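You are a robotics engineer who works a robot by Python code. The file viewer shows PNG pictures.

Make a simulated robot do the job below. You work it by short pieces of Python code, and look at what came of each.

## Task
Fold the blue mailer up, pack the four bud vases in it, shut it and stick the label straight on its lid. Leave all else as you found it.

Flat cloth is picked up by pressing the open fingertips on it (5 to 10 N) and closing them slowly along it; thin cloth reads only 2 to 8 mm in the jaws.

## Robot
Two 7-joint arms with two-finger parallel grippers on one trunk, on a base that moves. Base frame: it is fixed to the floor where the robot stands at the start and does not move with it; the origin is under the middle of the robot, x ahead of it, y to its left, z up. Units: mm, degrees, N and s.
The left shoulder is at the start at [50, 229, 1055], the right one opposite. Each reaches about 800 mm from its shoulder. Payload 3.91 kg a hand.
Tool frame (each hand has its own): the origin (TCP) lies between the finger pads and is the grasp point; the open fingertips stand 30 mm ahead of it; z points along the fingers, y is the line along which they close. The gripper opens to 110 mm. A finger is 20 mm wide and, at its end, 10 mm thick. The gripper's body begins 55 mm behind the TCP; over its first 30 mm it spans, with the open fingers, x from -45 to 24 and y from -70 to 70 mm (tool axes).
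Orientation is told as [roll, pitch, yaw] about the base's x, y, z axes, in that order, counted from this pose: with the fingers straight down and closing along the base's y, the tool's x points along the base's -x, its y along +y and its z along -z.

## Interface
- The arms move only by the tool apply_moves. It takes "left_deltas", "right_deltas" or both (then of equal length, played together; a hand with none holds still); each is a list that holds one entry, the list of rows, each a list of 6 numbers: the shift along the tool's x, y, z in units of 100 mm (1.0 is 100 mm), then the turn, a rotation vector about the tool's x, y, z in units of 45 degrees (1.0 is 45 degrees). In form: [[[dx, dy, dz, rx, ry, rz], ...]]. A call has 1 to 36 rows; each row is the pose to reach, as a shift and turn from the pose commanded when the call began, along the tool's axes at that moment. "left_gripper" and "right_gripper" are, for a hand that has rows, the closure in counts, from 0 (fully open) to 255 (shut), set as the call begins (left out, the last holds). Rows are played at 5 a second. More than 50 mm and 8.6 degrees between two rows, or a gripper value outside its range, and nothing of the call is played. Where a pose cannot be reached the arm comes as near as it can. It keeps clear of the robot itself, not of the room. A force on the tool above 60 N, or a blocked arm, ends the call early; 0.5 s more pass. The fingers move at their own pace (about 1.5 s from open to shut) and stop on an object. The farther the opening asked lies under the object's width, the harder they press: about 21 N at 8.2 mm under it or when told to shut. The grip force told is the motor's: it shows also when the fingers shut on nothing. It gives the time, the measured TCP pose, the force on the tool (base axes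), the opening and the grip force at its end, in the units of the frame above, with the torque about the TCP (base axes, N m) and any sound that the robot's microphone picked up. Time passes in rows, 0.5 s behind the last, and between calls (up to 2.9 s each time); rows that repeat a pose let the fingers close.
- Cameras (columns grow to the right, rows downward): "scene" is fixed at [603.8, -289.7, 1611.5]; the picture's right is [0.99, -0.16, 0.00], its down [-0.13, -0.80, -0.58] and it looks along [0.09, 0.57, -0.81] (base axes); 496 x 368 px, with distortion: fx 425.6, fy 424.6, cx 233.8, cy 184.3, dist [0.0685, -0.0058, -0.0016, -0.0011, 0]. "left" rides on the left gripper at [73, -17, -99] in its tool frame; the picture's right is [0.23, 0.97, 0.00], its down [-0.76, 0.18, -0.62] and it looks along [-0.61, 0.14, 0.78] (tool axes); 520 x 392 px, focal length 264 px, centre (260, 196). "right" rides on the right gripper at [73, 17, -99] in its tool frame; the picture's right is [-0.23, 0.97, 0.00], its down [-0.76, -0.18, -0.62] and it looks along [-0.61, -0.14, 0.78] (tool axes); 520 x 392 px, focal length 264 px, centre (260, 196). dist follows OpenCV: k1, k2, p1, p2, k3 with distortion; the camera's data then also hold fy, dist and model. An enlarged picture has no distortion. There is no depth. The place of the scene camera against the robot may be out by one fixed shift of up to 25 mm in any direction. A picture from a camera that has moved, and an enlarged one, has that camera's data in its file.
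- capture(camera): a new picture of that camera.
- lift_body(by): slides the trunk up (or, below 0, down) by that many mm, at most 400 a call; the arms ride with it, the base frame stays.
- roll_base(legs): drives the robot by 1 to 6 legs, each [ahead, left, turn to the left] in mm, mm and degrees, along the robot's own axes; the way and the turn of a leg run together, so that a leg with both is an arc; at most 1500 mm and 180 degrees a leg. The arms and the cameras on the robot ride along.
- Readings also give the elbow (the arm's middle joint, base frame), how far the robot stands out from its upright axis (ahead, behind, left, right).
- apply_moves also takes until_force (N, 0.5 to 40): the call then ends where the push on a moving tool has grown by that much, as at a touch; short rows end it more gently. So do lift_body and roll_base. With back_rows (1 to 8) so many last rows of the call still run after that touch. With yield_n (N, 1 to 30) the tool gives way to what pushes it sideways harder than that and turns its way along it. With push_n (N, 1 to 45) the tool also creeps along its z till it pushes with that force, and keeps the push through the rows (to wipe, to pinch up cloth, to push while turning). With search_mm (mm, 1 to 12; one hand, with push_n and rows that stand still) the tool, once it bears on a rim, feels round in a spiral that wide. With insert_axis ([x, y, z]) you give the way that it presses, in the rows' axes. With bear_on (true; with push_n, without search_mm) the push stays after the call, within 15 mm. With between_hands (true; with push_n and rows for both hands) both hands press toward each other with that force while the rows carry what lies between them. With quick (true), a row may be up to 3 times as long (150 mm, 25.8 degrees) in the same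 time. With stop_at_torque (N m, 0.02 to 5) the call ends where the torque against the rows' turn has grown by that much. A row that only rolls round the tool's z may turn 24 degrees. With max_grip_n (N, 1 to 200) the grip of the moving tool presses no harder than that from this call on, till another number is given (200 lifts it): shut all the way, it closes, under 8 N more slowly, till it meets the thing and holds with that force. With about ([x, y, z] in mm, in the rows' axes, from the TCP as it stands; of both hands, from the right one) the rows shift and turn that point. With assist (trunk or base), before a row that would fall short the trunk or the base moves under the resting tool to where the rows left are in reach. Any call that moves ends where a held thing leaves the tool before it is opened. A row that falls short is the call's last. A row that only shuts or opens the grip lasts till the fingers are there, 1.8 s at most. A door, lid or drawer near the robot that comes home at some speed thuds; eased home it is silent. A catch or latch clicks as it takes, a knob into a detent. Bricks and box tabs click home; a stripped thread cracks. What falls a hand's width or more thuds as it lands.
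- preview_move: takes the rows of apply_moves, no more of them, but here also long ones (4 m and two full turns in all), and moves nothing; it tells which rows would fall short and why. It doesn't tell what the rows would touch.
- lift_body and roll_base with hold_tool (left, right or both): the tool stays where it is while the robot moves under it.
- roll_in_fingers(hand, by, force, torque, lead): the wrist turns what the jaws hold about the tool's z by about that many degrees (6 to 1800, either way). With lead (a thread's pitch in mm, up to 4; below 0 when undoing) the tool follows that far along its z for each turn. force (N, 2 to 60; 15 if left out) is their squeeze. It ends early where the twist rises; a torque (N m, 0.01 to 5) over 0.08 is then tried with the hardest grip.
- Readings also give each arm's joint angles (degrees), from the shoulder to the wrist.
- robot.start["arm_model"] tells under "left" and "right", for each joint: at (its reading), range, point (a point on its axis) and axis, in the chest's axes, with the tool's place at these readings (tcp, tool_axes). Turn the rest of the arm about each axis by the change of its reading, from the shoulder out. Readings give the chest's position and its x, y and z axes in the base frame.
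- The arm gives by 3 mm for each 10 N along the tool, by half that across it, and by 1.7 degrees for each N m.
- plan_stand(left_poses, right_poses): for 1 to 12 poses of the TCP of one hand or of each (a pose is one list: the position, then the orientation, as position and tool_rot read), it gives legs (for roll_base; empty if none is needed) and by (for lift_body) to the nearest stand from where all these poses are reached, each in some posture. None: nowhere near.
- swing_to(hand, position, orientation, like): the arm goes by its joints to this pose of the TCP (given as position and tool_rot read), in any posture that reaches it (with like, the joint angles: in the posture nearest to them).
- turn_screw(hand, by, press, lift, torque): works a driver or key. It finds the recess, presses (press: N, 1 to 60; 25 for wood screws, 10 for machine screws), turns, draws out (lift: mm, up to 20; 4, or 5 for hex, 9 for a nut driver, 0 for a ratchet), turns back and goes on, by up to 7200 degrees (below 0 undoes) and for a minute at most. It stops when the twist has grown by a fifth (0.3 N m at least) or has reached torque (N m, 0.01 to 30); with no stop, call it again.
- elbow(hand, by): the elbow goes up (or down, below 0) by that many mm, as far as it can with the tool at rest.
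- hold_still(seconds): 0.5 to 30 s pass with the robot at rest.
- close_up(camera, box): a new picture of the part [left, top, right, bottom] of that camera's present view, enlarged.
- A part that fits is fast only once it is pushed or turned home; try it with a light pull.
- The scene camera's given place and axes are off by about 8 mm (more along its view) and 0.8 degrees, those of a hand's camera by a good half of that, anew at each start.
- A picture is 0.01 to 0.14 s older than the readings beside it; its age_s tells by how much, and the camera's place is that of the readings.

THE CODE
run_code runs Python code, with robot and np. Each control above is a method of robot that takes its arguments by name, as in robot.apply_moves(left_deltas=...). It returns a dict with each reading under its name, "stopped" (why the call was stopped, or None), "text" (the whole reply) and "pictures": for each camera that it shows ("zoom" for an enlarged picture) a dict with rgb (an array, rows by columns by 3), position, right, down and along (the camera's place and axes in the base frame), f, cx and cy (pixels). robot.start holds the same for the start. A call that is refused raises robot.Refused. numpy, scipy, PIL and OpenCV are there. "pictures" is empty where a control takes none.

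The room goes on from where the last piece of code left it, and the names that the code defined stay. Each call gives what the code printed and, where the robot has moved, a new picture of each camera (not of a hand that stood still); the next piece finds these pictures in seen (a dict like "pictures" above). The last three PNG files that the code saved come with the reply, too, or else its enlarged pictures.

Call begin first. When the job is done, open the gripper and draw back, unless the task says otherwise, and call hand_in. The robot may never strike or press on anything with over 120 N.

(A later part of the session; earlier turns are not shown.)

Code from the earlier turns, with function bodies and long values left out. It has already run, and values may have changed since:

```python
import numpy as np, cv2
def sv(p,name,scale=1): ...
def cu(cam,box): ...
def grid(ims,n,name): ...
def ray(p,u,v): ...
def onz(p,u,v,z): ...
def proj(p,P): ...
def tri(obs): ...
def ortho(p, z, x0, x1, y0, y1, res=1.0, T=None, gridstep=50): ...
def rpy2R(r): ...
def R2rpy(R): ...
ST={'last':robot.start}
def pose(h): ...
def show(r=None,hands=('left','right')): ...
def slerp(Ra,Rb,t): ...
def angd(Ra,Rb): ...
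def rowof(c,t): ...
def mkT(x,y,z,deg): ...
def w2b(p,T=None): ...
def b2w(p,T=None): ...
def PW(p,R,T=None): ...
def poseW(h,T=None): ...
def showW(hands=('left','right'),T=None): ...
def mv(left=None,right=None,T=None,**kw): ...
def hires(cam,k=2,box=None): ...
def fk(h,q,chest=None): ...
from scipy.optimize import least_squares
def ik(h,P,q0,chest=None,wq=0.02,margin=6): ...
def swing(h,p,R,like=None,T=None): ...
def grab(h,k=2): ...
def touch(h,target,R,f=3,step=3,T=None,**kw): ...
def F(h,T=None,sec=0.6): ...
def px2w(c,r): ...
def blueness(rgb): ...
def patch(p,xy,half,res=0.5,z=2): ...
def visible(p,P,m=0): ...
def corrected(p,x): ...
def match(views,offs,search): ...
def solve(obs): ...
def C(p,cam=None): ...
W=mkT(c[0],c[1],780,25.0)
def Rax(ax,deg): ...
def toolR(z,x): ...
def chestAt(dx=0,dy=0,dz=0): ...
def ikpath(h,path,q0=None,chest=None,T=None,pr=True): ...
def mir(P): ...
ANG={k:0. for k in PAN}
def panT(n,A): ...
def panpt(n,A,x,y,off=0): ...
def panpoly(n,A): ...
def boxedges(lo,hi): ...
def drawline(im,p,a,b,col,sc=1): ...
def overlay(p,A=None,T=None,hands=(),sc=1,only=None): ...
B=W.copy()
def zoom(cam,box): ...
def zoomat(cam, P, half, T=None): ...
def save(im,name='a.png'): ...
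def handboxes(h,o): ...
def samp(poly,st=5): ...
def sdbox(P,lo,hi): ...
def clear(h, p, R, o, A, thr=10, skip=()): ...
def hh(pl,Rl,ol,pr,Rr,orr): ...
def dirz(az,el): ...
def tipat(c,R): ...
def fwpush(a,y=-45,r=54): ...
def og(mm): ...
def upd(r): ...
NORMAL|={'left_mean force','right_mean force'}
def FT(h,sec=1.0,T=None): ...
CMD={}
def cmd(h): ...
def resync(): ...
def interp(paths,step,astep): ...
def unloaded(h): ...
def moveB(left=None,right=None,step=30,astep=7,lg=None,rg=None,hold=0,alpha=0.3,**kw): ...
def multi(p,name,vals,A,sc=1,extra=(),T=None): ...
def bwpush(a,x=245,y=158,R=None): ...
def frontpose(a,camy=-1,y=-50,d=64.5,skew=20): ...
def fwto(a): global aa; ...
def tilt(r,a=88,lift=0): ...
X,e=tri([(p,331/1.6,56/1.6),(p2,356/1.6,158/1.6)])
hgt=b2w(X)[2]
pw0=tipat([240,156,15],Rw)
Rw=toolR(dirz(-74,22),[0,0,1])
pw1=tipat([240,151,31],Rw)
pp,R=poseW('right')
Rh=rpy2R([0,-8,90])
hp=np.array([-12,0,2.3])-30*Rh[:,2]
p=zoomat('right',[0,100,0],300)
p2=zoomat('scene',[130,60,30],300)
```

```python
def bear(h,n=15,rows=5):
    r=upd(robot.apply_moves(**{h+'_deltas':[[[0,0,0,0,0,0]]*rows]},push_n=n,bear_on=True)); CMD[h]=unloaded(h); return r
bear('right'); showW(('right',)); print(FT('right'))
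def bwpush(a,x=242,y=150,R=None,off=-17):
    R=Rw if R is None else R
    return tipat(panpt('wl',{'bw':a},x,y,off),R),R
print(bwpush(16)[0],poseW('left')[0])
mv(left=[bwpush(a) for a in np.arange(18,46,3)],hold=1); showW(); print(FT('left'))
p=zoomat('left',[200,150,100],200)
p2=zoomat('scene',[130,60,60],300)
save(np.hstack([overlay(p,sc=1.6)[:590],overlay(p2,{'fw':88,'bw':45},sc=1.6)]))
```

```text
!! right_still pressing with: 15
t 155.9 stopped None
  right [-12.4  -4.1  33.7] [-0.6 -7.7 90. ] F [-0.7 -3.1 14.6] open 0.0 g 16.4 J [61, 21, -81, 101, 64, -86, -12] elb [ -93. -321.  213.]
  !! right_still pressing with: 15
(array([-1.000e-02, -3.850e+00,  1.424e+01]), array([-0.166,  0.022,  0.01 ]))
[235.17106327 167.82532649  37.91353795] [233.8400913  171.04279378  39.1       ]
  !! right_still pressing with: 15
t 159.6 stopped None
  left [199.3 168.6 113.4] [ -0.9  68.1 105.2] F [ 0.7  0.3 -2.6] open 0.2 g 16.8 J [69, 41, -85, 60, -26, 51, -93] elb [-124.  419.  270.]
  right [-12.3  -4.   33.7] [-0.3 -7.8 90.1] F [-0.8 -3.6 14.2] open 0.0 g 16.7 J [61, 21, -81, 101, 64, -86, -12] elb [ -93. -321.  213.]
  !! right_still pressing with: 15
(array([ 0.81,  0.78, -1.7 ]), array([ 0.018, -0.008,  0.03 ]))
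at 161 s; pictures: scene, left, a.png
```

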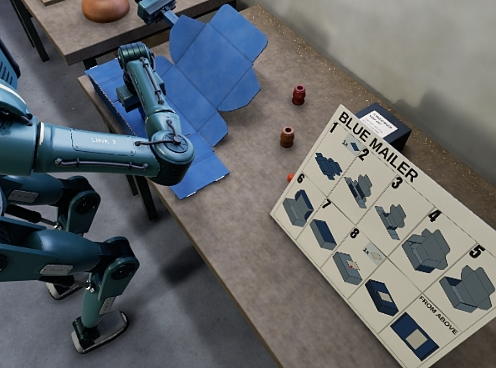

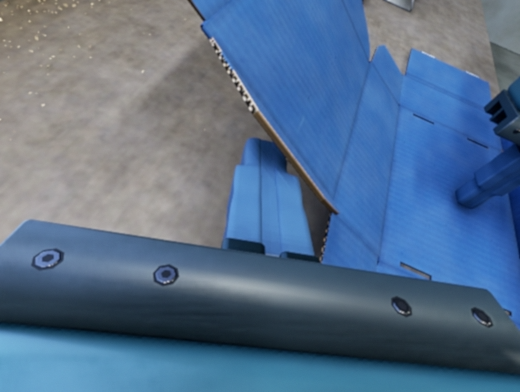

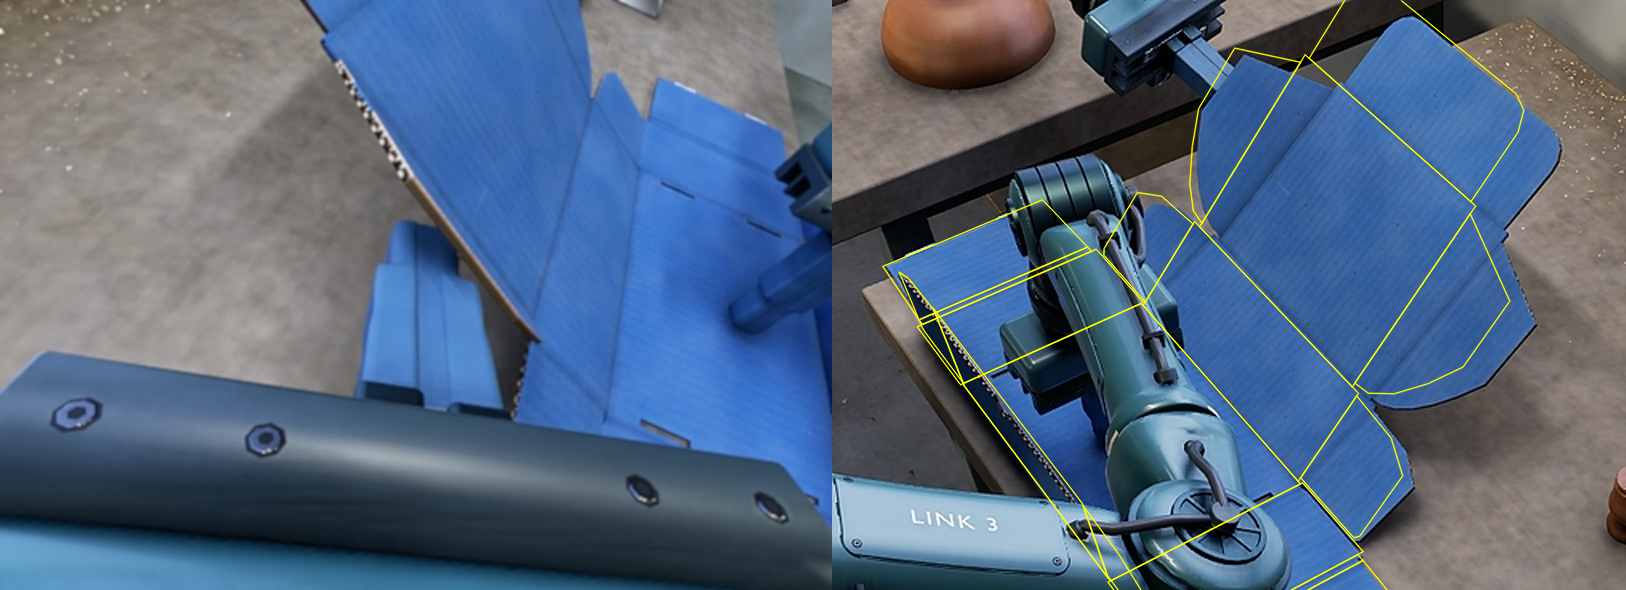

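```python
def boxT(x,y,yaw): return W@mkT(x,y,0,yaw)
BP=dict(x=0.,y=0.,yaw=0.)
def fit(obs,free,A=None,apply=True):
    # obs: (pic,(u,v),panel,(x,y))
    global B
    A=ANG if A is None else A
    x0=np.array([BP[k] if k in BP else A[k] for k in free],float)
    def un(x):
        b=dict(BP); a=dict(A)
        for k,v in zip(free,x): (b if k in BP else a)[k]=v
        return b,a
    def f(x):
        b,a=un(x); T=boxT(**b); res=[]
        for p,uv,n,xy in obs:
            P=w2b(panpt(n,a,*xy),T); res+=list((proj(p,P)-np.array(uv))/p['f']*np.linalg.norm(P-p['position']))
        return np.r_[res,0.01*(x-x0)]
    s=least_squares(f,x0); b,a=un(s.x)
    print({k:round(float(v),1) for k,v in zip(free,s.x)},'res mm',np.linalg.norm(s.fun[:2*len(obs)].reshape(-1,2),axis=1).round(1))
    if apply: BP.update(b); A.update(a); B=boxT(**BP)
    return b,a
ANG.update(fw=88,bw=35,lid=5,wl=20)
k=1.6
o=[(p2,((1247-832)/k,56/k),'wl',(273,176)),(p2,((1537-832)/k,327/k),'wr',(273,-176)),(p2,((1487-832)/k,386/k),'wr',(220,-176)),(p2,((1375-832)/k,401/k),'bw',(154.7,-110)),
   (p2,((1414-832)/k,494/k),'ebr',(137,-187.5)),(p2,((1507-832)/k,235/k),'lid',(304.2,-107)),(p,(408/k,180/k),'wl',(273,176)),(p,(326/k,36/k),'lid',(304.2,107)),(p,(538/k,341/k),'wl',(158,106.8)),(p,(665/k,433/k),'floor',(40.5,111.5)),(p,(678/k,191/k),'floor',(40.5,-111.5)),(p,(765/k,228/k),'floor',(-40.5,-111.5))]
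fit(o,['x','y','yaw','bw','lid','wl'])
print(clear('left',*poseW('left',B),0,ANG))
save(np.hstack([overlay(p,ANG,sc=1.6)[:590],overlay(p2,ANG,sc=1.6)]))
```

```text
{'x': -3.1, 'y': -0.7, 'yaw': -0.3, 'bw': 27.6, 'lid': 9.4, 'wl': 36.3} res mm [ 4.4  1.8  2.8  4.8  5.1  1.7  0.9  4.6 14.1  2.7  2.7  0.9]
{'tip+:wl': -2.2, 'tip-:wl': 3.0, 'fin+:wl': -2.3, 'fin-:wl': 5.0}
at 161 s; pictures: a.png
```

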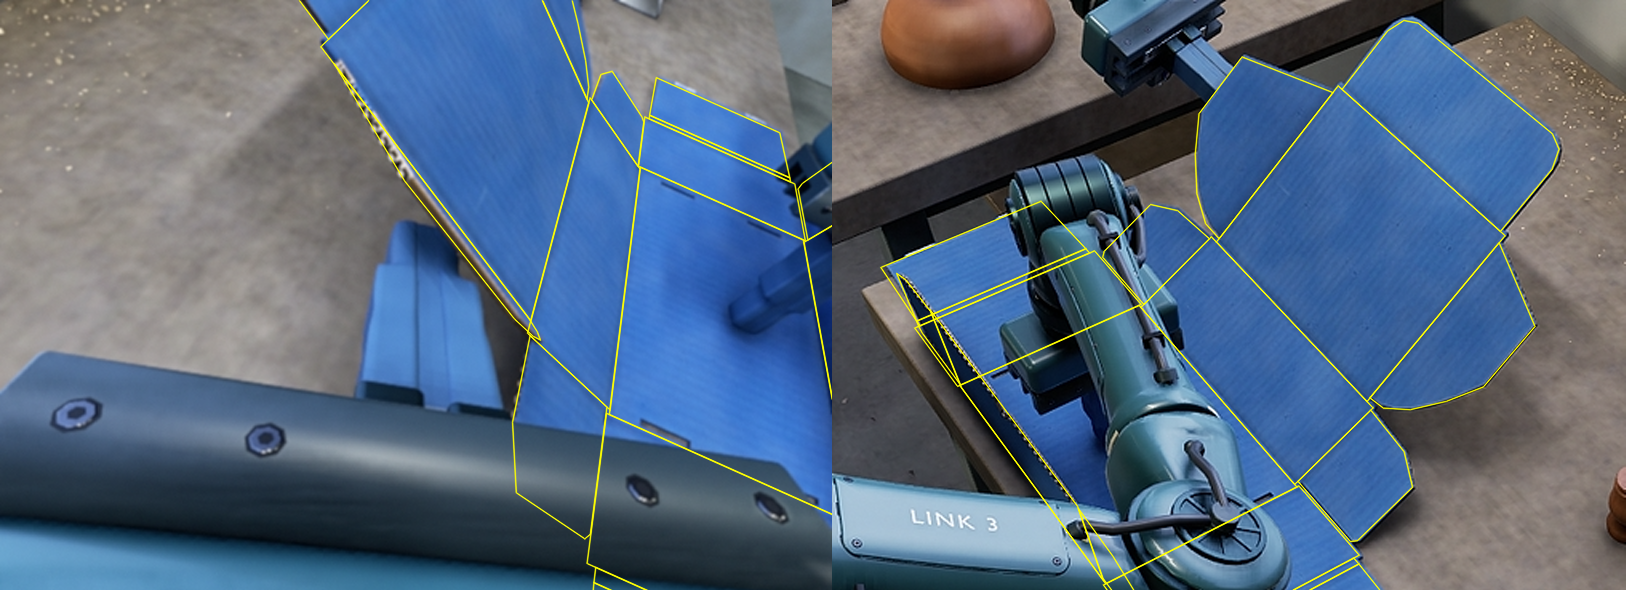

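```python
NORMAL|={'right_still pressing with','left_still pressing with'}
Rw=toolR(dirz(-86,16),[0,0,1])
def bwpush(a,x=235,y=106,R=None,off=-14,lid=8):
    R=Rw if R is None else R
    return tipat(panpt('lid',{'bw':a,'lid':lid},x,y,off),R),R
for a in (31,45,60,80,100,122): print(a,bwpush(a)[0].round(0),clear('left',*bwpush(a),0,{'fw':88,'bw':a,'lid':8,'wl':12}))
ikpath('left',[bwpush(a) for a in (31,60,90,122)],T=B)
mv(left=[bwpush(31)],T=B,step=5,astep=2,hold=1); showW(('left',))
mv(left=[bwpush(a) for a in np.arange(34,62,3)],T=B,hold=1); showW(); print(FT('left'))
p=zoomat('left',[150,100,120],250)
p2=zoomat('scene',[110,30,100],300)
A=dict(ANG,bw=61,lid=8,wl=12)
save(np.hstack([overlay(p,A,sc=1.6)[:590],overlay(p2,A,sc=1.6)]))
```

```text
31 [213. 125.  87.] {'tip+:lid': -1.1, 'tip-:lid': 4.3, 'fin+:lid': 4.0, 'fin-:lid': 5.3, 'tip+:wl': -0.9, 'tip-:wl': 4.1, 'fin+:wl': -6.4, 'fin-:wl': 0.1, 'body:wl': -2.8}
45 [190. 125. 118.] {'tip+:lid': -1.0, 'tip-:lid': 6.1, 'fin+:lid': 3.9, 'fin-:lid': 6.7, 'tip+:wl': -1.4, 'tip-:wl': 6.2, 'fin+:wl': -5.1, 'fin-:wl': 4.6, 'body:wl': -3.6}
60 [157. 125. 143.] {'tip+:lid': -0.5, 'tip-:lid': 8.6, 'fin+:lid': 3.7, 'fin-:lid': 9.1, 'tip+:wl': -0.4, 'tip-:wl': 8.6, 'fin+:wl': -3.8, 'fin-:wl': 8.4, 'body:wl': -4.2, 'block:wl': 8.0}
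80 [106. 125. 163.] {'tip+:lid': 2.3, 'fin+:lid': 3.5, 'tip+:wl': 2.3, 'fin+:wl': -1.4, 'body:wl': -4.4, 'block:wl': 8.2}
100 [ 50. 125. 164.] {'tip+:lid': 0.2, 'tip-:lid': 9.5, 'fin+:lid': 4.6, 'tip+:wl': 0.3, 'tip-:wl': 9.6, 'fin+:wl': -0.8, 'body:wl': -2.0, 'block:wl': 8.1}
122 [ -7. 125. 143.] {'tip+:lid': -0.8, 'tip-:lid': 5.3, 'fin+:lid': 7.2, 'tip+:wl': -0.7, 'tip-:wl': 6.2, 'fin+:wl': -0.1, 'fin-:wl': 9.5, 'body:wl': 2.0, 'block:wl': 7.7}
   [213 125  87] [  67   20  -82   27  -22   75 -106] err 0.0 elb [-83. 320. 242.] wr [199. 306. 139.]
   [157 125 143] [ 68  41 -83  67 -23  58 -96] err 0.0 elb [-127.  417.  268.] wr [143. 306. 196.]
   [ 78 125 166] [ 68  55 -84  93 -24  47 -91] err 0.0 elb [-178.  472.  285.] wr [ 64. 306. 219.]
   [ -7 125 143] [ 61  66 -86 111 -25  38 -96] err 0.0 elb [-230.  503.  287.] wr [-21. 307. 196.]
t 163.2 stopped None
  left [211.4 125.6  87.1] [-0.2 73.9 93.7] F [ 1.   3.1 -0.2] open 0.2 g 16.1 J [66, 21, -81, 28, -23, 75, -106] elb [-81. 320. 242.]
t 166.2 stopped None
  left [154.3 121.8 144.6] [-0.5 74.  93.1] F [-0.4 -0.2  0.3] open 0.2 g 17.2 J [68, 41, -83, 67, -23, 58, -96] elb [-128.  416.  271.]
  right [-12.3  -4.   33.7] [-0.3 -7.9 90. ] F [ 0.1 -4.1 15.3] open 0.0 g 16.1 J [60, 20, -81, 101, 64, -85, -12] elb [ -91. -317.  215.]
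(array([ 0.16, -0.11, -0.11]), array([-0.009,  0.004,  0.01 ]))
at 167 s; pictures: scene, left, a.png
```

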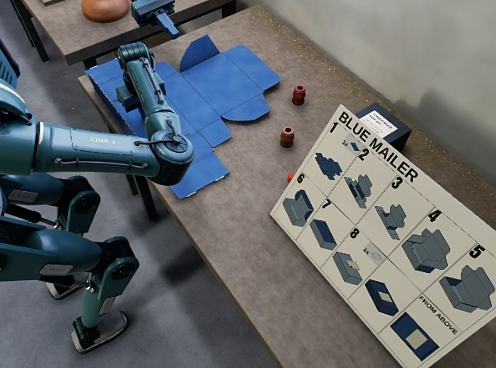

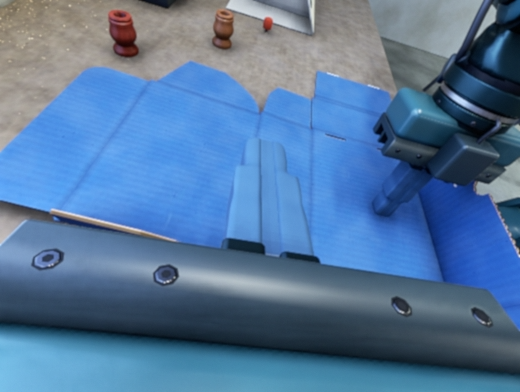

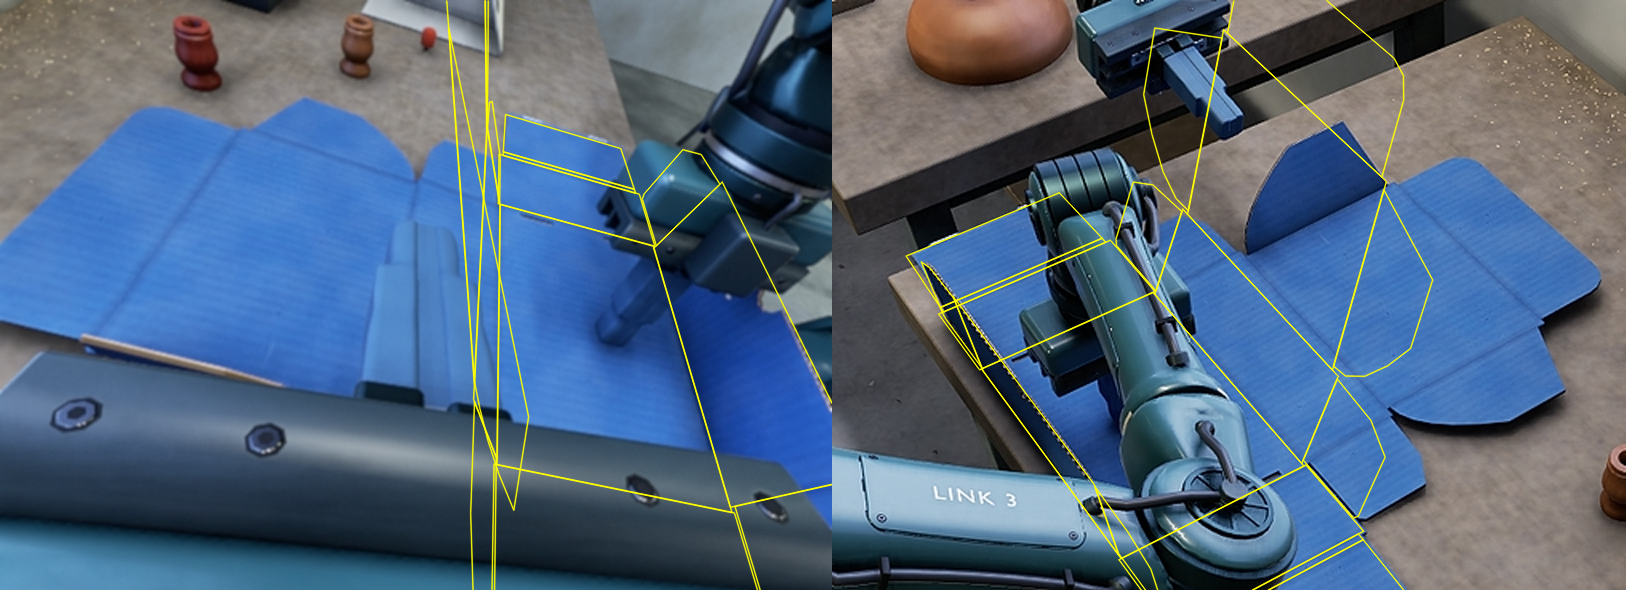

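```python
ANG.update(bw=6,lid=0,wl=75)
o=[(p2,((1343-832)/k,123/k),'wl',(273,176)),(p2,((1564-832)/k,392/k),'wr',(273,-176)),(p2,((1512-832)/k,421/k),'wr',(220,-176)),(p2,((1392-832)/k,409/k),'bw',(154.7,-107)),
   (p2,((1426-832)/k,484/k),'ebr',(137,-187.5)),(p2,((1543-832)/k,324/k),'lid',(304.2,-107)),(p,(82/k,337/k),'wl',(273,176)),(p2,((1247-832)/k,254/k),'wl',(158,106.8)),(p,(305/k,98/k),'wr',(273,-176)),(p,(537/k,219/k),'floor',(40.5,-111.5)),(p,(505/k,113/k),'ir',(71.5,-279.3))]
fit(o,['x','y','yaw','bw','lid','wl'])
def ongrip(n,A,x,y,zdir,xdir):
    # tool pose fixed to panel n; directions in the flat layout
    T=panT(n,A); return panpt(n,A,x,y), T[:3,:3]@toolR(zdir,xdir)
def wingg(a,wl=None,back=0):
    A=dict(ANG,bw=a); 
    if wl is not None: A['wl']=wl
    p_,R_=ongrip('wl',A,243,160,[np.sin(np.radians(8)),-np.cos(np.radians(8)),0],[-1,0,0]); return p_-back*R_[:,2],R_
for a in (ANG['bw'],25,45,55): print(round(a),wingg(a)[0].round(0),R2rpy(wingg(a)[1]).round(0),clear('left',*wingg(a),3,dict(ANG,bw=a)),hh(*wingg(a),3,*poseW('right',B),0))
ikpath('left',[wingg(ANG['bw'],back=50)]+[wingg(a) for a in (ANG['bw'],25,45,55)],T=B)
save(np.hstack([overlay(p,ANG,sc=1.6)[:590],overlay(p2,ANG,sc=1.6)]))
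```

```text
{'x': -1.3, 'y': -3.1, 'yaw': -0.4, 'bw': 4.8, 'lid': -2.7, 'wl': 70.2} res mm [2.3 1.1 3.7 4.9 0.5 0.8 2.6 1.4 2.  3.1 1.3]
5 [241. 125.  61.] [-20. -10.   3.] {'tip+:wl': 0.3, 'tip-:wl': 0.3, 'fin+:wl': 0.3, 'fin-:wl': 0.3} (122.2, 'cam', 'wrist')
25 [210. 125. 114.] [-21. -30.   3.] {'tip+:wl': 0.3, 'tip-:wl': 0.3, 'fin+:wl': 0.3, 'fin-:wl': 0.3} (92.4, 'cam', 'wrist')
45 [163. 125. 153.] [-23. -50.   4.] {'tip+:wl': 0.3, 'tip-:wl': 0.3, 'fin+:wl': 0.3, 'fin-:wl': 0.3} (70.0, 'body', 'wrist')
55 [136. 125. 166.] [-24. -60.   5.] {'tip+:wl': 0.3, 'tip-:wl': 0.3, 'fin+:wl': 0.3, 'fin-:wl': 0.3} (54.4, 'body', 'wrist')
   [232 142 107] [  88   23 -104   54  -69   59 -154] err 0.0 elb [-64. 330. 347.] wr [199. 201. 283.]
   [241 125  61] [  83   16 -104   44  -68   57 -158] err 0.0 elb [-58. 299. 317.] wr [208. 184. 237.]
   [210 125 114] [  88   34 -104   82 -101   40 -128] err 0.0 elb [-90. 386. 347.] wr [118. 184. 268.]
   [163 125 153] [  78   46  -93  107 -145   44 -103] err 0.0 elb [-132.  437.  313.] wr [ 25. 185. 266.]
   [136 125 166] [  33   36  -41  116 -158   57 -134] err 4.0 elb [-204.  403.  154.] wr [-18. 189. 255.]
at 167 s; pictures: a.png
```

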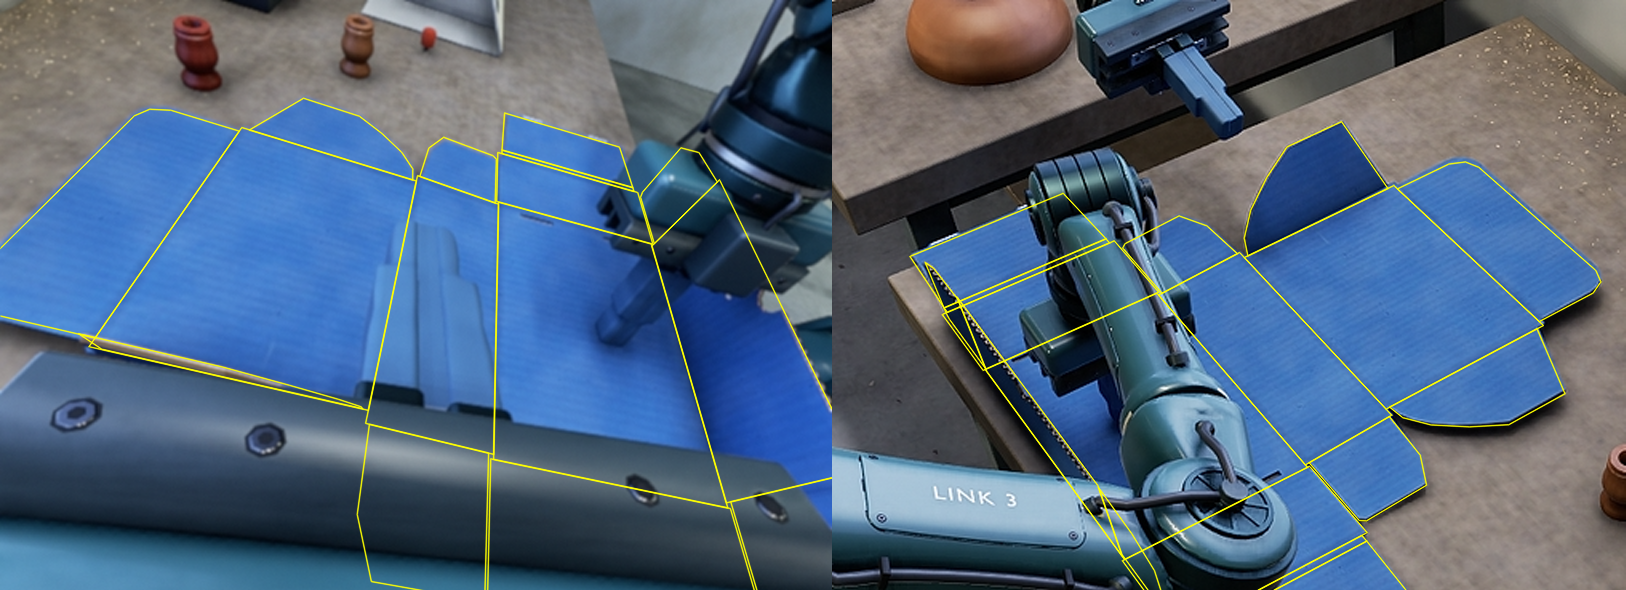

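```python
def wingg(a,wl,lid=None,back=0,cs=-1):
    A=dict(ANG,bw=a,wl=wl)
    if lid is not None: A['lid']=lid
    p_,R_=ongrip('wl',A,243,160,[np.sin(np.radians(8)),-np.cos(np.radians(8)),0],[cs,0,0]); return p_-back*R_[:,2],R_
seqs=[(4.8,70.2,-2.7),(25,58,0),(45,38,0),(65,18,0),(90,0,0),(105,0,8),(122,0,8),(90,-25,0)]
for cs,q0 in ((-1,[88,23,-104,54,-69,59,-158]),(1,[88,23,-104,54,-69,59,22])):
    for a,w,l in seqs: print(round(a),clear('left',*wingg(a,w,l,cs=cs),3,dict(ANG,bw=a,wl=w,lid=l),skip=('wl',)),hh(*wingg(a,w,l,cs=cs),3,*poseW('right',B),0))
    ikpath('left',[wingg(*s_,cs=cs) for s_ in seqs],q0=q0,T=B)
```

```text
5 {} (122.1, 'cam', 'wrist')
25 {} (118.0, 'cam', 'wrist')
45 {} (128.3, 'body', 'wrist')
65 {} (130.5, 'tip-', 'wrist')
90 {} (102.7, 'tip-', 'wrist')
105 {} (98.8, 'tip+', 'wrist')
122 {} (96.1, 'tip-', 'block')
90 {} (108.1, 'tip-', 'wrist')
   [241 125  61] [  83   17 -104   44  -68   57 -158] err 0.0 elb [-58. 299. 317.] wr [208. 184. 237.]
   [208 135 112] [  84   39 -103   82  -84   28 -148] err 0.0 elb [-107.  411.  332.] wr [117. 231. 246.]
   [171 149 142] [  59   52  -75   97  -90   16 -166] err 30.0 elb [-178.  461.  259.] wr [ 49. 269. 217.]
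   [132 157 159] [  82   50 -117   83 -145  -48 -114] err 0.0 elb [-150.  457.  324.] wr [ 69. 333. 159.]
   [ 77 160 168] [  79   49 -115   78 -156  -71 -130] err 0.0 elb [-147.  451.  310.] wr [ 78. 344. 141.]
   [ 22 160 158] [  80   54 -120   88 -158  -69 -158] err 0.0 elb [-168.  471.  318.] wr [ 33. 345. 133.]
   [-21 160 135] [  84   55 -126   92 -158  -69 -166] err 54.0 elb [-170.  474.  329.] wr [ 18. 345. 133.]
   [ 99 155 168] [  79   25 -127   40 -154 -108 -122] err 0.0 elb [-77. 346. 296.] wr [180. 321. 141.]
5 {} (159.4, 'wrist', 'body')
25 {} (130.7, 'body', 'wrist')
45 {} (128.3, 'body', 'wrist')
65 {} (130.5, 'tip+', 'wrist')
90 {} (102.7, 'tip+', 'wrist')
105 {} (98.8, 'tip-', 'wrist')
122 {} (96.1, 'tip+', 'block')
90 {} (108.1, 'tip+', 'wrist')
   [241 125  61] [  83   17 -104   44  -68   57   22] err 0.0 elb [-58. 299. 317.] wr [208. 184. 237.]
   [208 135 112] [  84   39 -103   82  -84   28   32] err 0.0 elb [-108.  411.  332.] wr [117. 231. 246.]
   [171 149 142] [ 53  50 -66  90 -61  24 -20] err 0.0 elb [-181.  454.  239.] wr [ 71. 293. 205.]
   [132 157 159] [ 33  42 -38  83 -39  49 -66] err 0.0 elb [-215.  429.  170.] wr [ 69. 333. 160.]
   [ 77 160 168] [ 31  38 -33  77 -35  75 -92] err 0.0 elb [-215.  413.  155.] wr [ 78. 344. 141.]
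   [ 22 160 158] [  21   41  -26   88  -38   76 -114] err 0.0 elb [-256.  424.  140.] wr [ 34. 345. 134.]
   [-21 160 135] [  12   41  -22   94  -41   77 -132] err 0.0 elb [-292.  427.  130.] wr [ -3. 345. 115.]
   [ 99 155 168] [ 55  24 -50  40 -32 109 -98] err 0.1 elb [-113.  343.  206.] wr [180. 321. 141.]
at 167 s; pictures: none, as the robot has not moved
```

```python
def preview(h,path,T=None,step=30,astep=7):
    rows=interp({h:[PW(a,b,T) for a,b in path]},step,astep)[h]
    r=robot.preview_move(**{h+'_deltas':[[[float(x) for x in rowof(cmd(h),t)] for t in rows[:36]]]}); print(len(rows),r['text'][:500])
pa,Ra=wingg(4.8,70.2,-2.7,back=62,cs=1)
mv(left=[([170,150,165],slerp(poseW('left',B)[1],Ra,0.6)),(pa,Ra)],T=B,lg=og(45),step=15,astep=6,hold=2); showW(('left',),B)
p=zoomat('left',[243,125,50],120,T=B)
p2=zoomat('scene',[230,120,60],160,T=B)
save(np.hstack([overlay(p,ANG,sc=1.6)[:590],overlay(p2,ANG,sc=1.6)]))
s0=C(robot.start['pictures']['scene'],'scene'); print('bowl',b2w(onz(s0,106,10,780+45)))
```

```text
t 171.1 stopped None
  left [230.6 146.2 118.4] [  20.     9.6 -177.2] F [-0.4 -0.5  0.4] open 45.6 g 0.1 J [99, 19, -127, 55, -45, 52, 19] elb [-61. 318. 393.]
bowl [ 98.70060121 454.47278578  45.        ]
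at 171 s; pictures: scene, left, a.png
```

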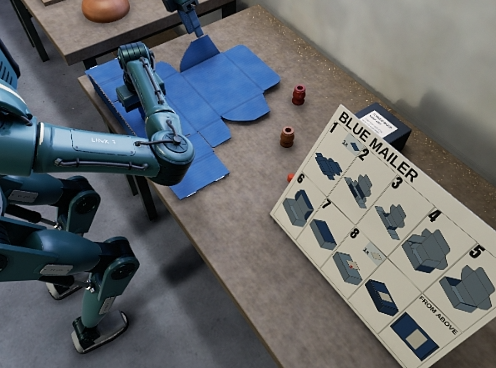

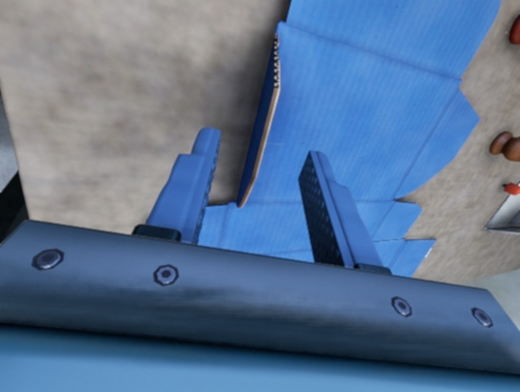

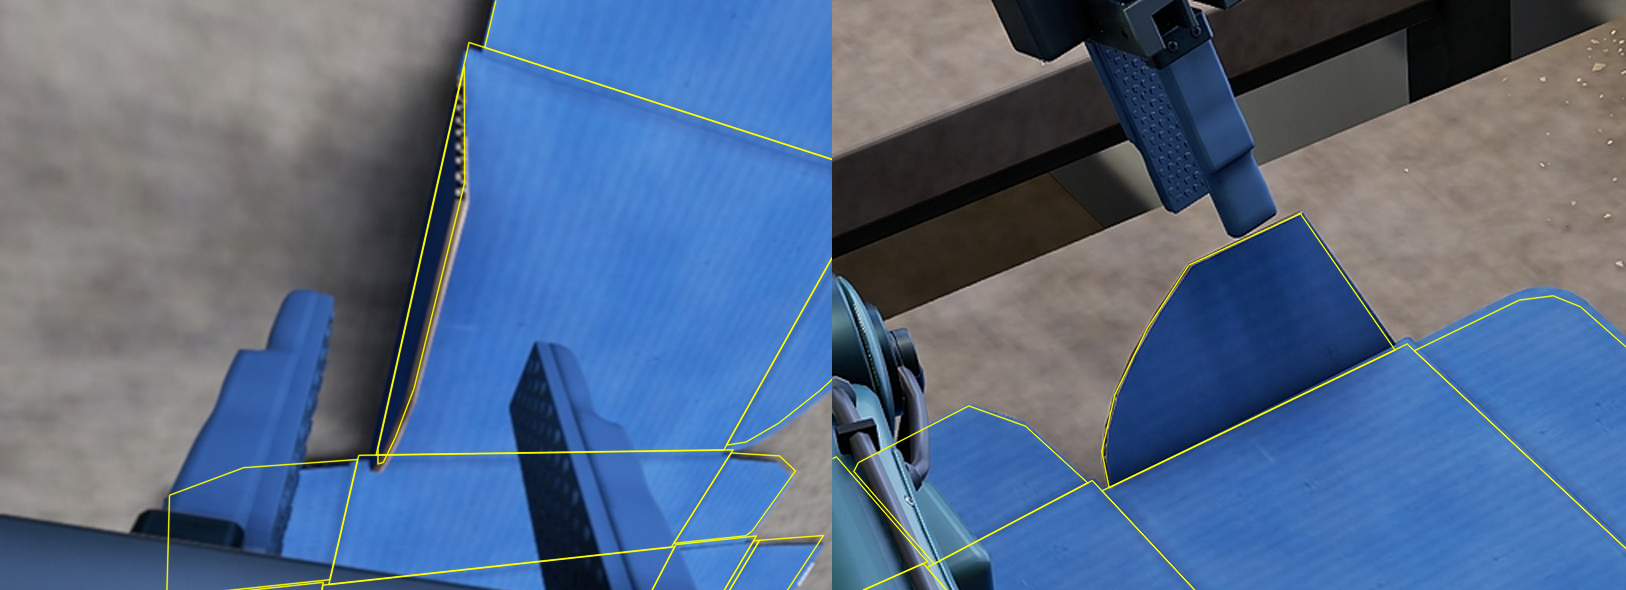

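```python
r=upd(robot.elbow(hand='left',by=-130)); showW(('left',),B)
pg,Rg=wingg(4.8,70.2,-2.7,cs=1)
mv(left=[(pg,Rg)],T=B,step=10,hold=2,until_force=5); showW(('left',),B)
mv(left=[(pg,Rg)],T=B,lg=255,max_grip_n=200,hold=6); showW(T=B)
seqs=[(4.8,70.2,-2.7),(25,52,0),(45,28,0),(65,10,0),(88,0,0)]
def dens(seqs,n=6):
    out=[]
    for a,b in zip(seqs[:-1],seqs[1:]):
        out+=[tuple(np.array(a)+(np.array(b)-np.array(a))*k/n) for k in range(1,n+1)]
    return out
preview('left',[wingg(*s_,cs=1) for s_ in dens(seqs)],T=B)
save(overlay(zoomat('scene',[130,60,60],260,T=B),ANG,sc=1.4))
```

```text
t 173.2 stopped None
  left [230.4 146.6 118.5] [  20.     9.7 -177.3] F [-0.3 -0.4  0.3] open 45.6 g 0.1 J [69, 21, -58, 55, -107, 80, 27] elb [-78. 325. 263.]
t 176.3 stopped None
  left [240.7 124.7  60.4] [  20.     9.7 -177.3] F [-0.1 -0.4  0.4] open 45.6 g 0.1 J [67, 14, -60, 44, -108, 73, 22] elb [-72. 292. 249.]
t 178.5 stopped None
  left [241.1 124.5  60.2] [  20.2    9.8 -177.3] F [-0.2 -0.2 -1. ] open 2.2 g 21.2 J [67, 14, -60, 44, -108, 73, 22] elb [-72. 292. 249.]
  right [-11.   -0.8  33.7] [-0.3 -7.9 90.5] F [ 0.3 -4.9 15.2] open 0.0 g 16.7 J [60, 20, -81, 101, 64, -86, -12] elb [ -90. -316.  213.]
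24 every row is in reach
at 179 s; pictures: scene, left, a.png
```

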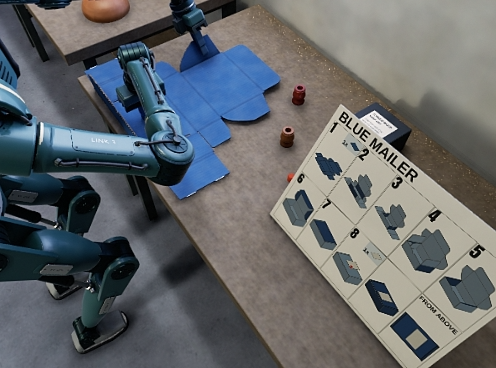

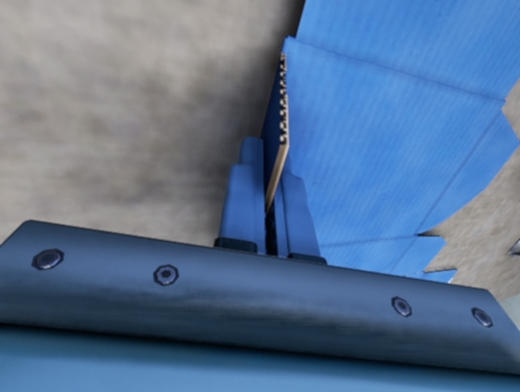

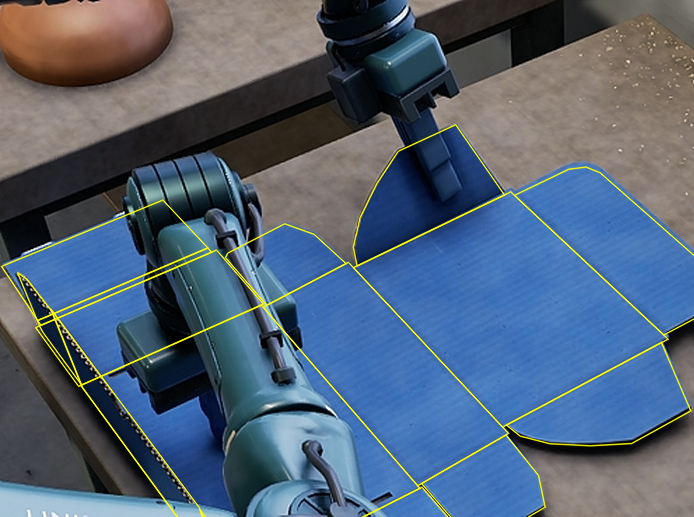

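```python
D=dens(seqs,7)
mv(left=[wingg(*s_,cs=1) for s_ in D[:14]],T=B,hold=1); showW(T=B); f,t=FT('left'); print(f,t)
p1=zoomat('scene',[110,30,100],260,T=B)
if np.linalg.norm(f)<8 and ST['last']['left_opening']>1.5:
    mv(left=[wingg(*s_,cs=1) for s_ in D[14:]],T=B,hold=1); showW(T=B); print(FT('left'))
p2=zoomat('scene',[60,30,120],260,T=B)
save(np.hstack([overlay(p1,dict(ANG,bw=45,wl=28,lid=0),sc=1.6),overlay(p2,dict(ANG,bw=88,wl=0,lid=0),sc=1.6)]))
```

```text
t 181.7 stopped None
  left [178.  154.9 136.8] [  69.6   48.8 -169.2] F [ 1. -0. -3.] open 2.5 g 21.2 J [35, 34, -30, 79, -70, 50, -29] elb [-194.  398.  156.]
  right [-11.8   0.8  33. ] [-0.2 -7.9 90.5] F [-0.8 -2.2 13.2] open 0.0 g 16.6 J [60, 20, -81, 101, 64, -86, -12] elb [ -90. -316.  213.]
[ 1.67 -0.04 -2.29] [ 0.236 -0.108 -0.04 ]
t 185.8 stopped None
  left [ 83.6 160.  168.2] [ 168.7   82.4 -101. ] F [ 2.7 -0.6  3. ] open 2.5 g 21.3 J [27, 28, -16, 77, -51, 82, -82] elb [-217.  371.  121.]
  right [-11.8   0.7  33. ] [-0.3 -8.1 90.5] F [-0.8 -1.4 15.8] open 0.0 g 16.5 J [60, 21, -81, 101, 64, -85, -12] elb [ -89. -319.  213.]
(array([ 2.39, -0.41,  2.99]), array([ 0.479, -0.131,  0.16 ]))
at 187 s; pictures: scene, left, a.png
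```

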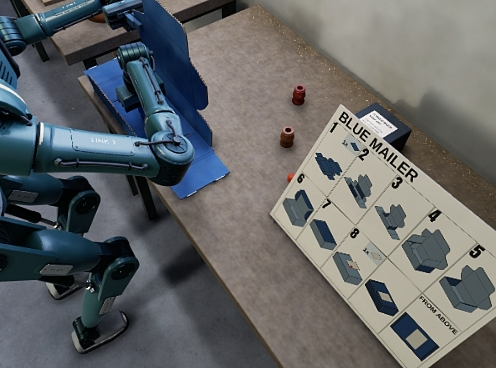

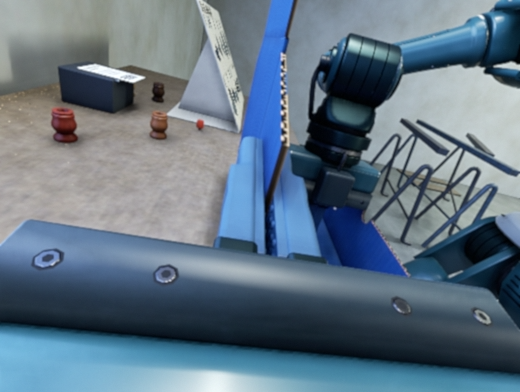

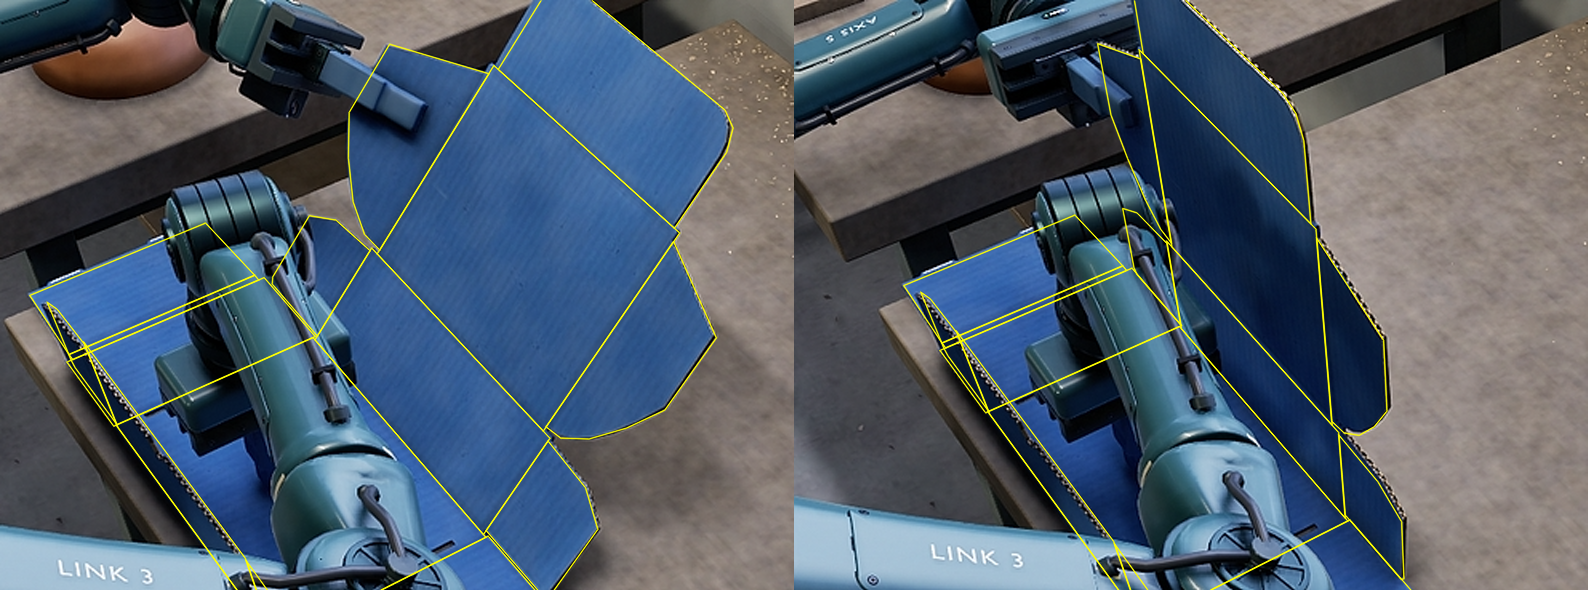

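```python
D=dens([(88,0,0),(88,-24,0)],8); preview('left',[wingg(*s_,cs=1) for s_ in D],T=B)
mv(left=[wingg(*s_,cs=1) for s_ in D],T=B,hold=1); showW(('left',),T=B); print(FT('left'))
D=dens([(88,-24,0),(75,0,0),(63,2,0)],6)
mv(left=[wingg(*s_,cs=1) for s_ in D],T=B,hold=1); showW(('left',),T=B); print(FT('left'))
Rh2=toolR([0.0,np.sin(np.radians(48)),-np.cos(np.radians(48))],[0,0,1])
hp2=tipat([-5,-140,2.3+13.5],Rh2)
for a in (90,105,122): print(clear('right',hp2,Rh2,0,dict(ANG,bw=a,wl=0,lid=0),thr=20))
Rh3=toolR([0.0,np.sin(np.radians(48)),-np.cos(np.radians(48))],[0,0,-1])
for a in (90,105,122): print(clear('right',hp2,Rh3,0,dict(ANG,bw=a,wl=0,lid=0),thr=20))
ikpath('right',[(hp2,Rh3)],T=B)
save(overlay(zoomat('scene',[60,30,120],260,T=B),dict(ANG,bw=63,wl=2,lid=0),sc=1.6))
```

```text
8 every row is in reach
t 188.7 stopped None
  left [105.2 155.6 168.8] [ 169.4   81.  -124.4] F [ 1.4 -0.1  5.9] open 2.5 g 20.3 J [51, 18, -26, 39, -51, 114, -90] elb [-117.  321.  183.]
(array([1.74, 0.68, 5.52]), array([0.006, 0.085, 0.1  ]))
t 192.4 stopped None
  left [149.4 160.5 151.1] [ 104.2   62.2 -162.2] F [2.  1.4 3.1] open 2.2 g 21.2 J [39, 25, -23, 58, -50, 82, -64] elb [-167.  355.  148.]
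(array([2.12, 1.21, 2.94]), array([-0.017, -0.014,  0.06 ]))
{'tip+:floor': 15.1, 'tip-:floor': 15.1, 'body:ebr': 13.6, 'body:efr': 8.7, 'tip+:sr': 0.8, 'tip-:sr': 0.8, 'fin+:sr': 12.1, 'fin-:sr': 12.1, 'tip+:table': 1.7, 'tip-:table': 1.7, 'fin+:table': 14.3, 'fin-:table': 14.3}
{'tip+:floor': 15.1, 'tip-:floor': 15.1, 'body:ebr': 9.3, 'body:efr': 8.7, 'cam:wr': -4.5, 'brk:wr': 16.9, 'tip+:sr': 0.8, 'tip-:sr': 0.8, 'fin+:sr': 12.1, 'fin-:sr': 12.1, 'tip+:table': 1.7, 'tip-:table': 1.7, 'fin+:table': 14.3, 'fin-:table': 14.3}
{'tip+:floor': 15.1, 'tip-:floor': 15.1, 'body:ebr': 14.1, 'body:efr': 8.7, 'cam:wr': -0.6, 'brk:wr': 18.2, 'tip+:sr': 0.8, 'tip-:sr': 0.8, 'fin+:sr': 12.1, 'fin-:sr': 12.1, 'tip+:table': 1.7, 'tip-:table': 1.7, 'fin+:table': 14.3, 'fin-:table': 14.3}
{'tip+:floor': 15.1, 'tip-:floor': 15.1, 'body:ebr': 13.6, 'body:efr': 8.7, 'tip+:sr': 0.8, 'tip-:sr': 0.8, 'fin+:sr': 12.1, 'fin-:sr': 12.1, 'cam:ir': 13.2, 'tip+:table': 1.7, 'tip-:table': 1.7, 'fin+:table': 14.3, 'fin-:table': 14.3, 'cam:table': 12.3}
{'tip+:floor': 15.1, 'tip-:floor': 15.1, 'body:ebr': 9.3, 'body:efr': 8.7, 'tip+:sr': 0.8, 'tip-:sr': 0.8, 'fin+:sr': 12.1, 'fin-:sr': 12.1, 'cam:ir': 13.2, 'tip+:table': 1.7, 'tip-:table': 1.7, 'fin+:table': 14.3, 'fin-:table': 14.3, 'cam:table': 12.3}
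{'tip+:floor': 15.1, 'tip-:floor': 15.1, 'body:ebr': 14.1, 'body:efr': 8.7, 'block:wr': 4.8, 'tip+:sr': 0.8, 'tip-:sr': 0.8, 'fin+:sr': 12.1, 'fin-:sr': 12.1, 'cam:ir': 13.2, 'tip+:table': 1.7, 'tip-:table': 1.7, 'fin+:table': 14.3, 'fin-:table': 14.3, 'cam:table': 12.3}
   [  -5 -155   29] [ 31  56 -52 104 101 -56 -66] err 0.0 elb [-247. -476.  203.] wr [  -8. -299.  156.]
at 193 s; pictures: scene, left, a.png
```

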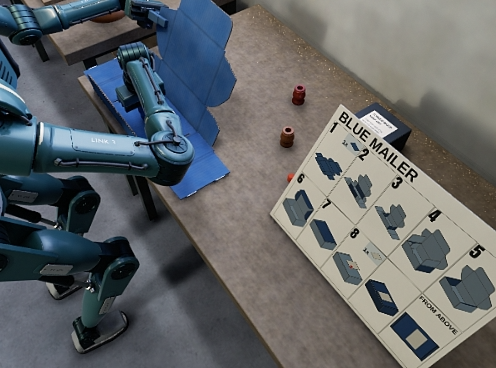

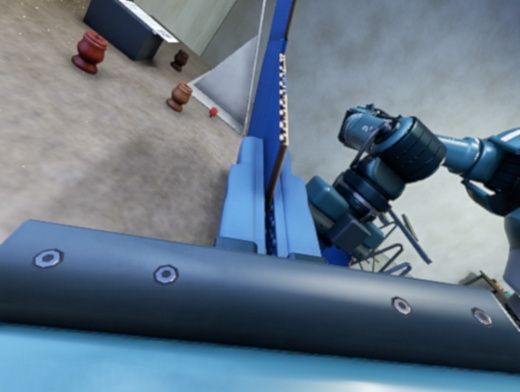

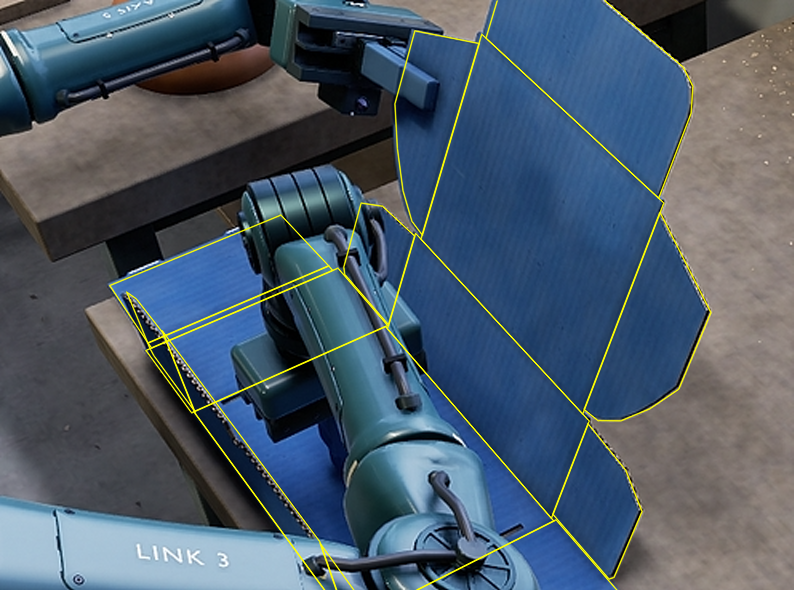

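```python
pr,Rr=cmd('right'); prB,RrB=poseW('right',B)
Rh3=toolR([0.0,np.sin(np.radians(46)),-np.cos(np.radians(46))],[0,0,-1])
hp2=tipat([-2,-152,2.3+13.5],Rh3)
way=[(prB+[0,0,25],RrB),(np.array([0,-130,60.]),slerp(RrB,Rh3,0.5)),(hp2+[0,0,20],Rh3)]
def checkpath(h,way,o,A,thr=6,n=6,start=None,skip=()):
    cur=start or poseW(h,B); worst={}
    for w in way:
        w=(np.array(w[0],float),w[1] if np.shape(w[1])==(3,3) else rpy2R(w[1]))
        for k in range(1,n+1):
            for key,v in clear(h,cur[0]+(w[0]-cur[0])*k/n,slerp(cur[1],w[1],k/n),o,A,thr,skip).items(): worst[key]=min(worst.get(key,99),v)
        cur=w
    return worst
ANG.update(bw=63,wl=2,lid=0)
print(checkpath('right',way,0,ANG))
mv(right=way,T=B,step=15,astep=6,hold=1); showW(T=B)
r=mv(right=[(hp2+[0,0,-6],Rh3)],T=B,step=2,until_force=5); showW(T=B)
pr=poseW('right',B)
mv(right=[(pr[0]+[0,0,-2.5],Rh3)],T=B,hold=2,alpha=0); print(FT('right'),FT('left'))
save(overlay(zoomat('scene',[60,0,120],300,T=B),ANG,sc=1.6))
```

```text
{'tip+:floor': 3.9, 'tip-:floor': 3.9}
t 196.8 stopped None
  left [151.7 161.6 150.6] [ 104.1   61.7 -162. ] F [1.5 1.8 4.1] open 2.2 g 20.6 J [38, 25, -23, 58, -50, 81, -64] elb [-170.  355.  145.]
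  right [  -2.7 -166.4   46.6] [  0.7 -46.1  89.3] F [ 0.1 -0.4  0.6] open 0.0 g 16.1 J [39, 60, -59, 106, 104, -55, -64] elb [-236. -488.  234.]
  !! stopped in row 11 (right hand): the force on the tool changed by as much as was asked; the commanded pose now lies on the row's line, as far along as the tool got
t 199.5 stopped stopped in row 11 (right hand): the force on the tool changed by as much as was asked; the commanded pose now lies on the row's line, as far along as the tool got
  left [151.4 161.6 150.7] [ 104.1   61.7 -162. ] F [-0.4 -0.   0. ] open 2.2 g 20.9 J [38, 25, -23, 58, -50, 81, -64] elb [-170.  355.  145.]
  right [  -0.9 -166.2   30.9] [  0.8 -46.1  89.4] F [-0.8  0.2  1.3] open 0.0 g 16.4 J [37, 59, -60, 104, 104, -54, -66] elb [-234. -481.  223.]
(array([-0.3 , -0.15,  3.92]), array([ 0.05 , -0.034,  0.   ])) (array([-0.57, -0.35, -0.31]), array([0.012, 0.05 , 0.   ]))
at 202 s; pictures: scene, right, a.png
```

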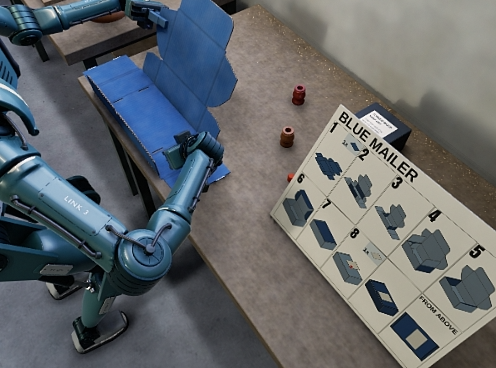

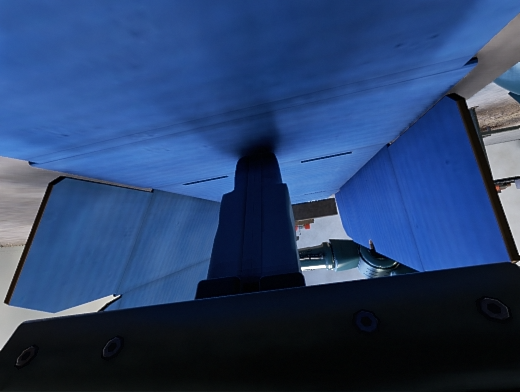

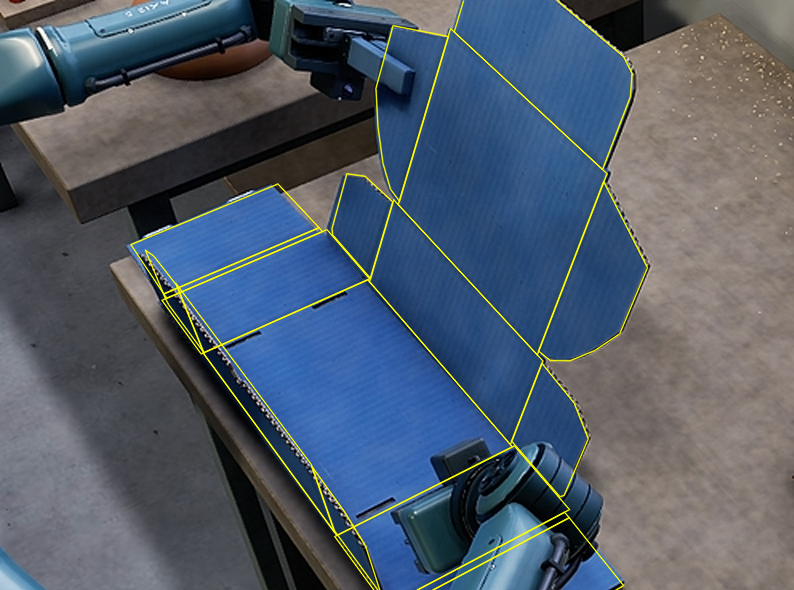

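```python
c=cmd('right'); moveB(right=[(c[0]+[0,0,-3],c[1])],hold=2,alpha=0); print(FT('right'))
D=dens([(63,2,0),(90,0,0),(122,0,0)],9); preview('left',[wingg(*s_,cs=1) for s_ in D],T=B)
mv(left=[wingg(*s_,cs=1) for s_ in D],T=B,hold=1); showW(T=B); print(FT('left'))
p1=zoomat('scene',[20,0,100],260,T=B); p3=zoomat('right',[60,-150,50],200,T=B)
save(np.hstack([overlay(p1,dict(ANG,bw=122,wl=0,lid=0),sc=1.6),overlay(p3,dict(ANG,bw=122,wl=0,lid=0),sc=1.6)[:590]]))
```

```text
(array([-0.06, -0.29,  9.96]), array([ 0.178,  0.028, -0.03 ]))
18 every row is in reach
t 208.1 stopped None
  left [-10.5 158.1 147.4] [-102.8   56.6  -14.6] F [-1.1 -4.   7.4] open 2.3 g 21.0 J [9, 29, -8, 94, -53, 84, -114] elb [-298.  380.   92.]
  right [  -2.  -165.9   31.7] [ -0.4 -46.2  90.1] F [ 0.  -0.2  8.7] open 0.0 g 17.3 J [37, 59, -59, 104, 104, -54, -66] elb [-235. -484.  220.]
(array([-2.42, -3.77,  8.19]), array([ 0.185, -0.173,  0.26 ]))
at 209 s; pictures: scene, left, a.png
```

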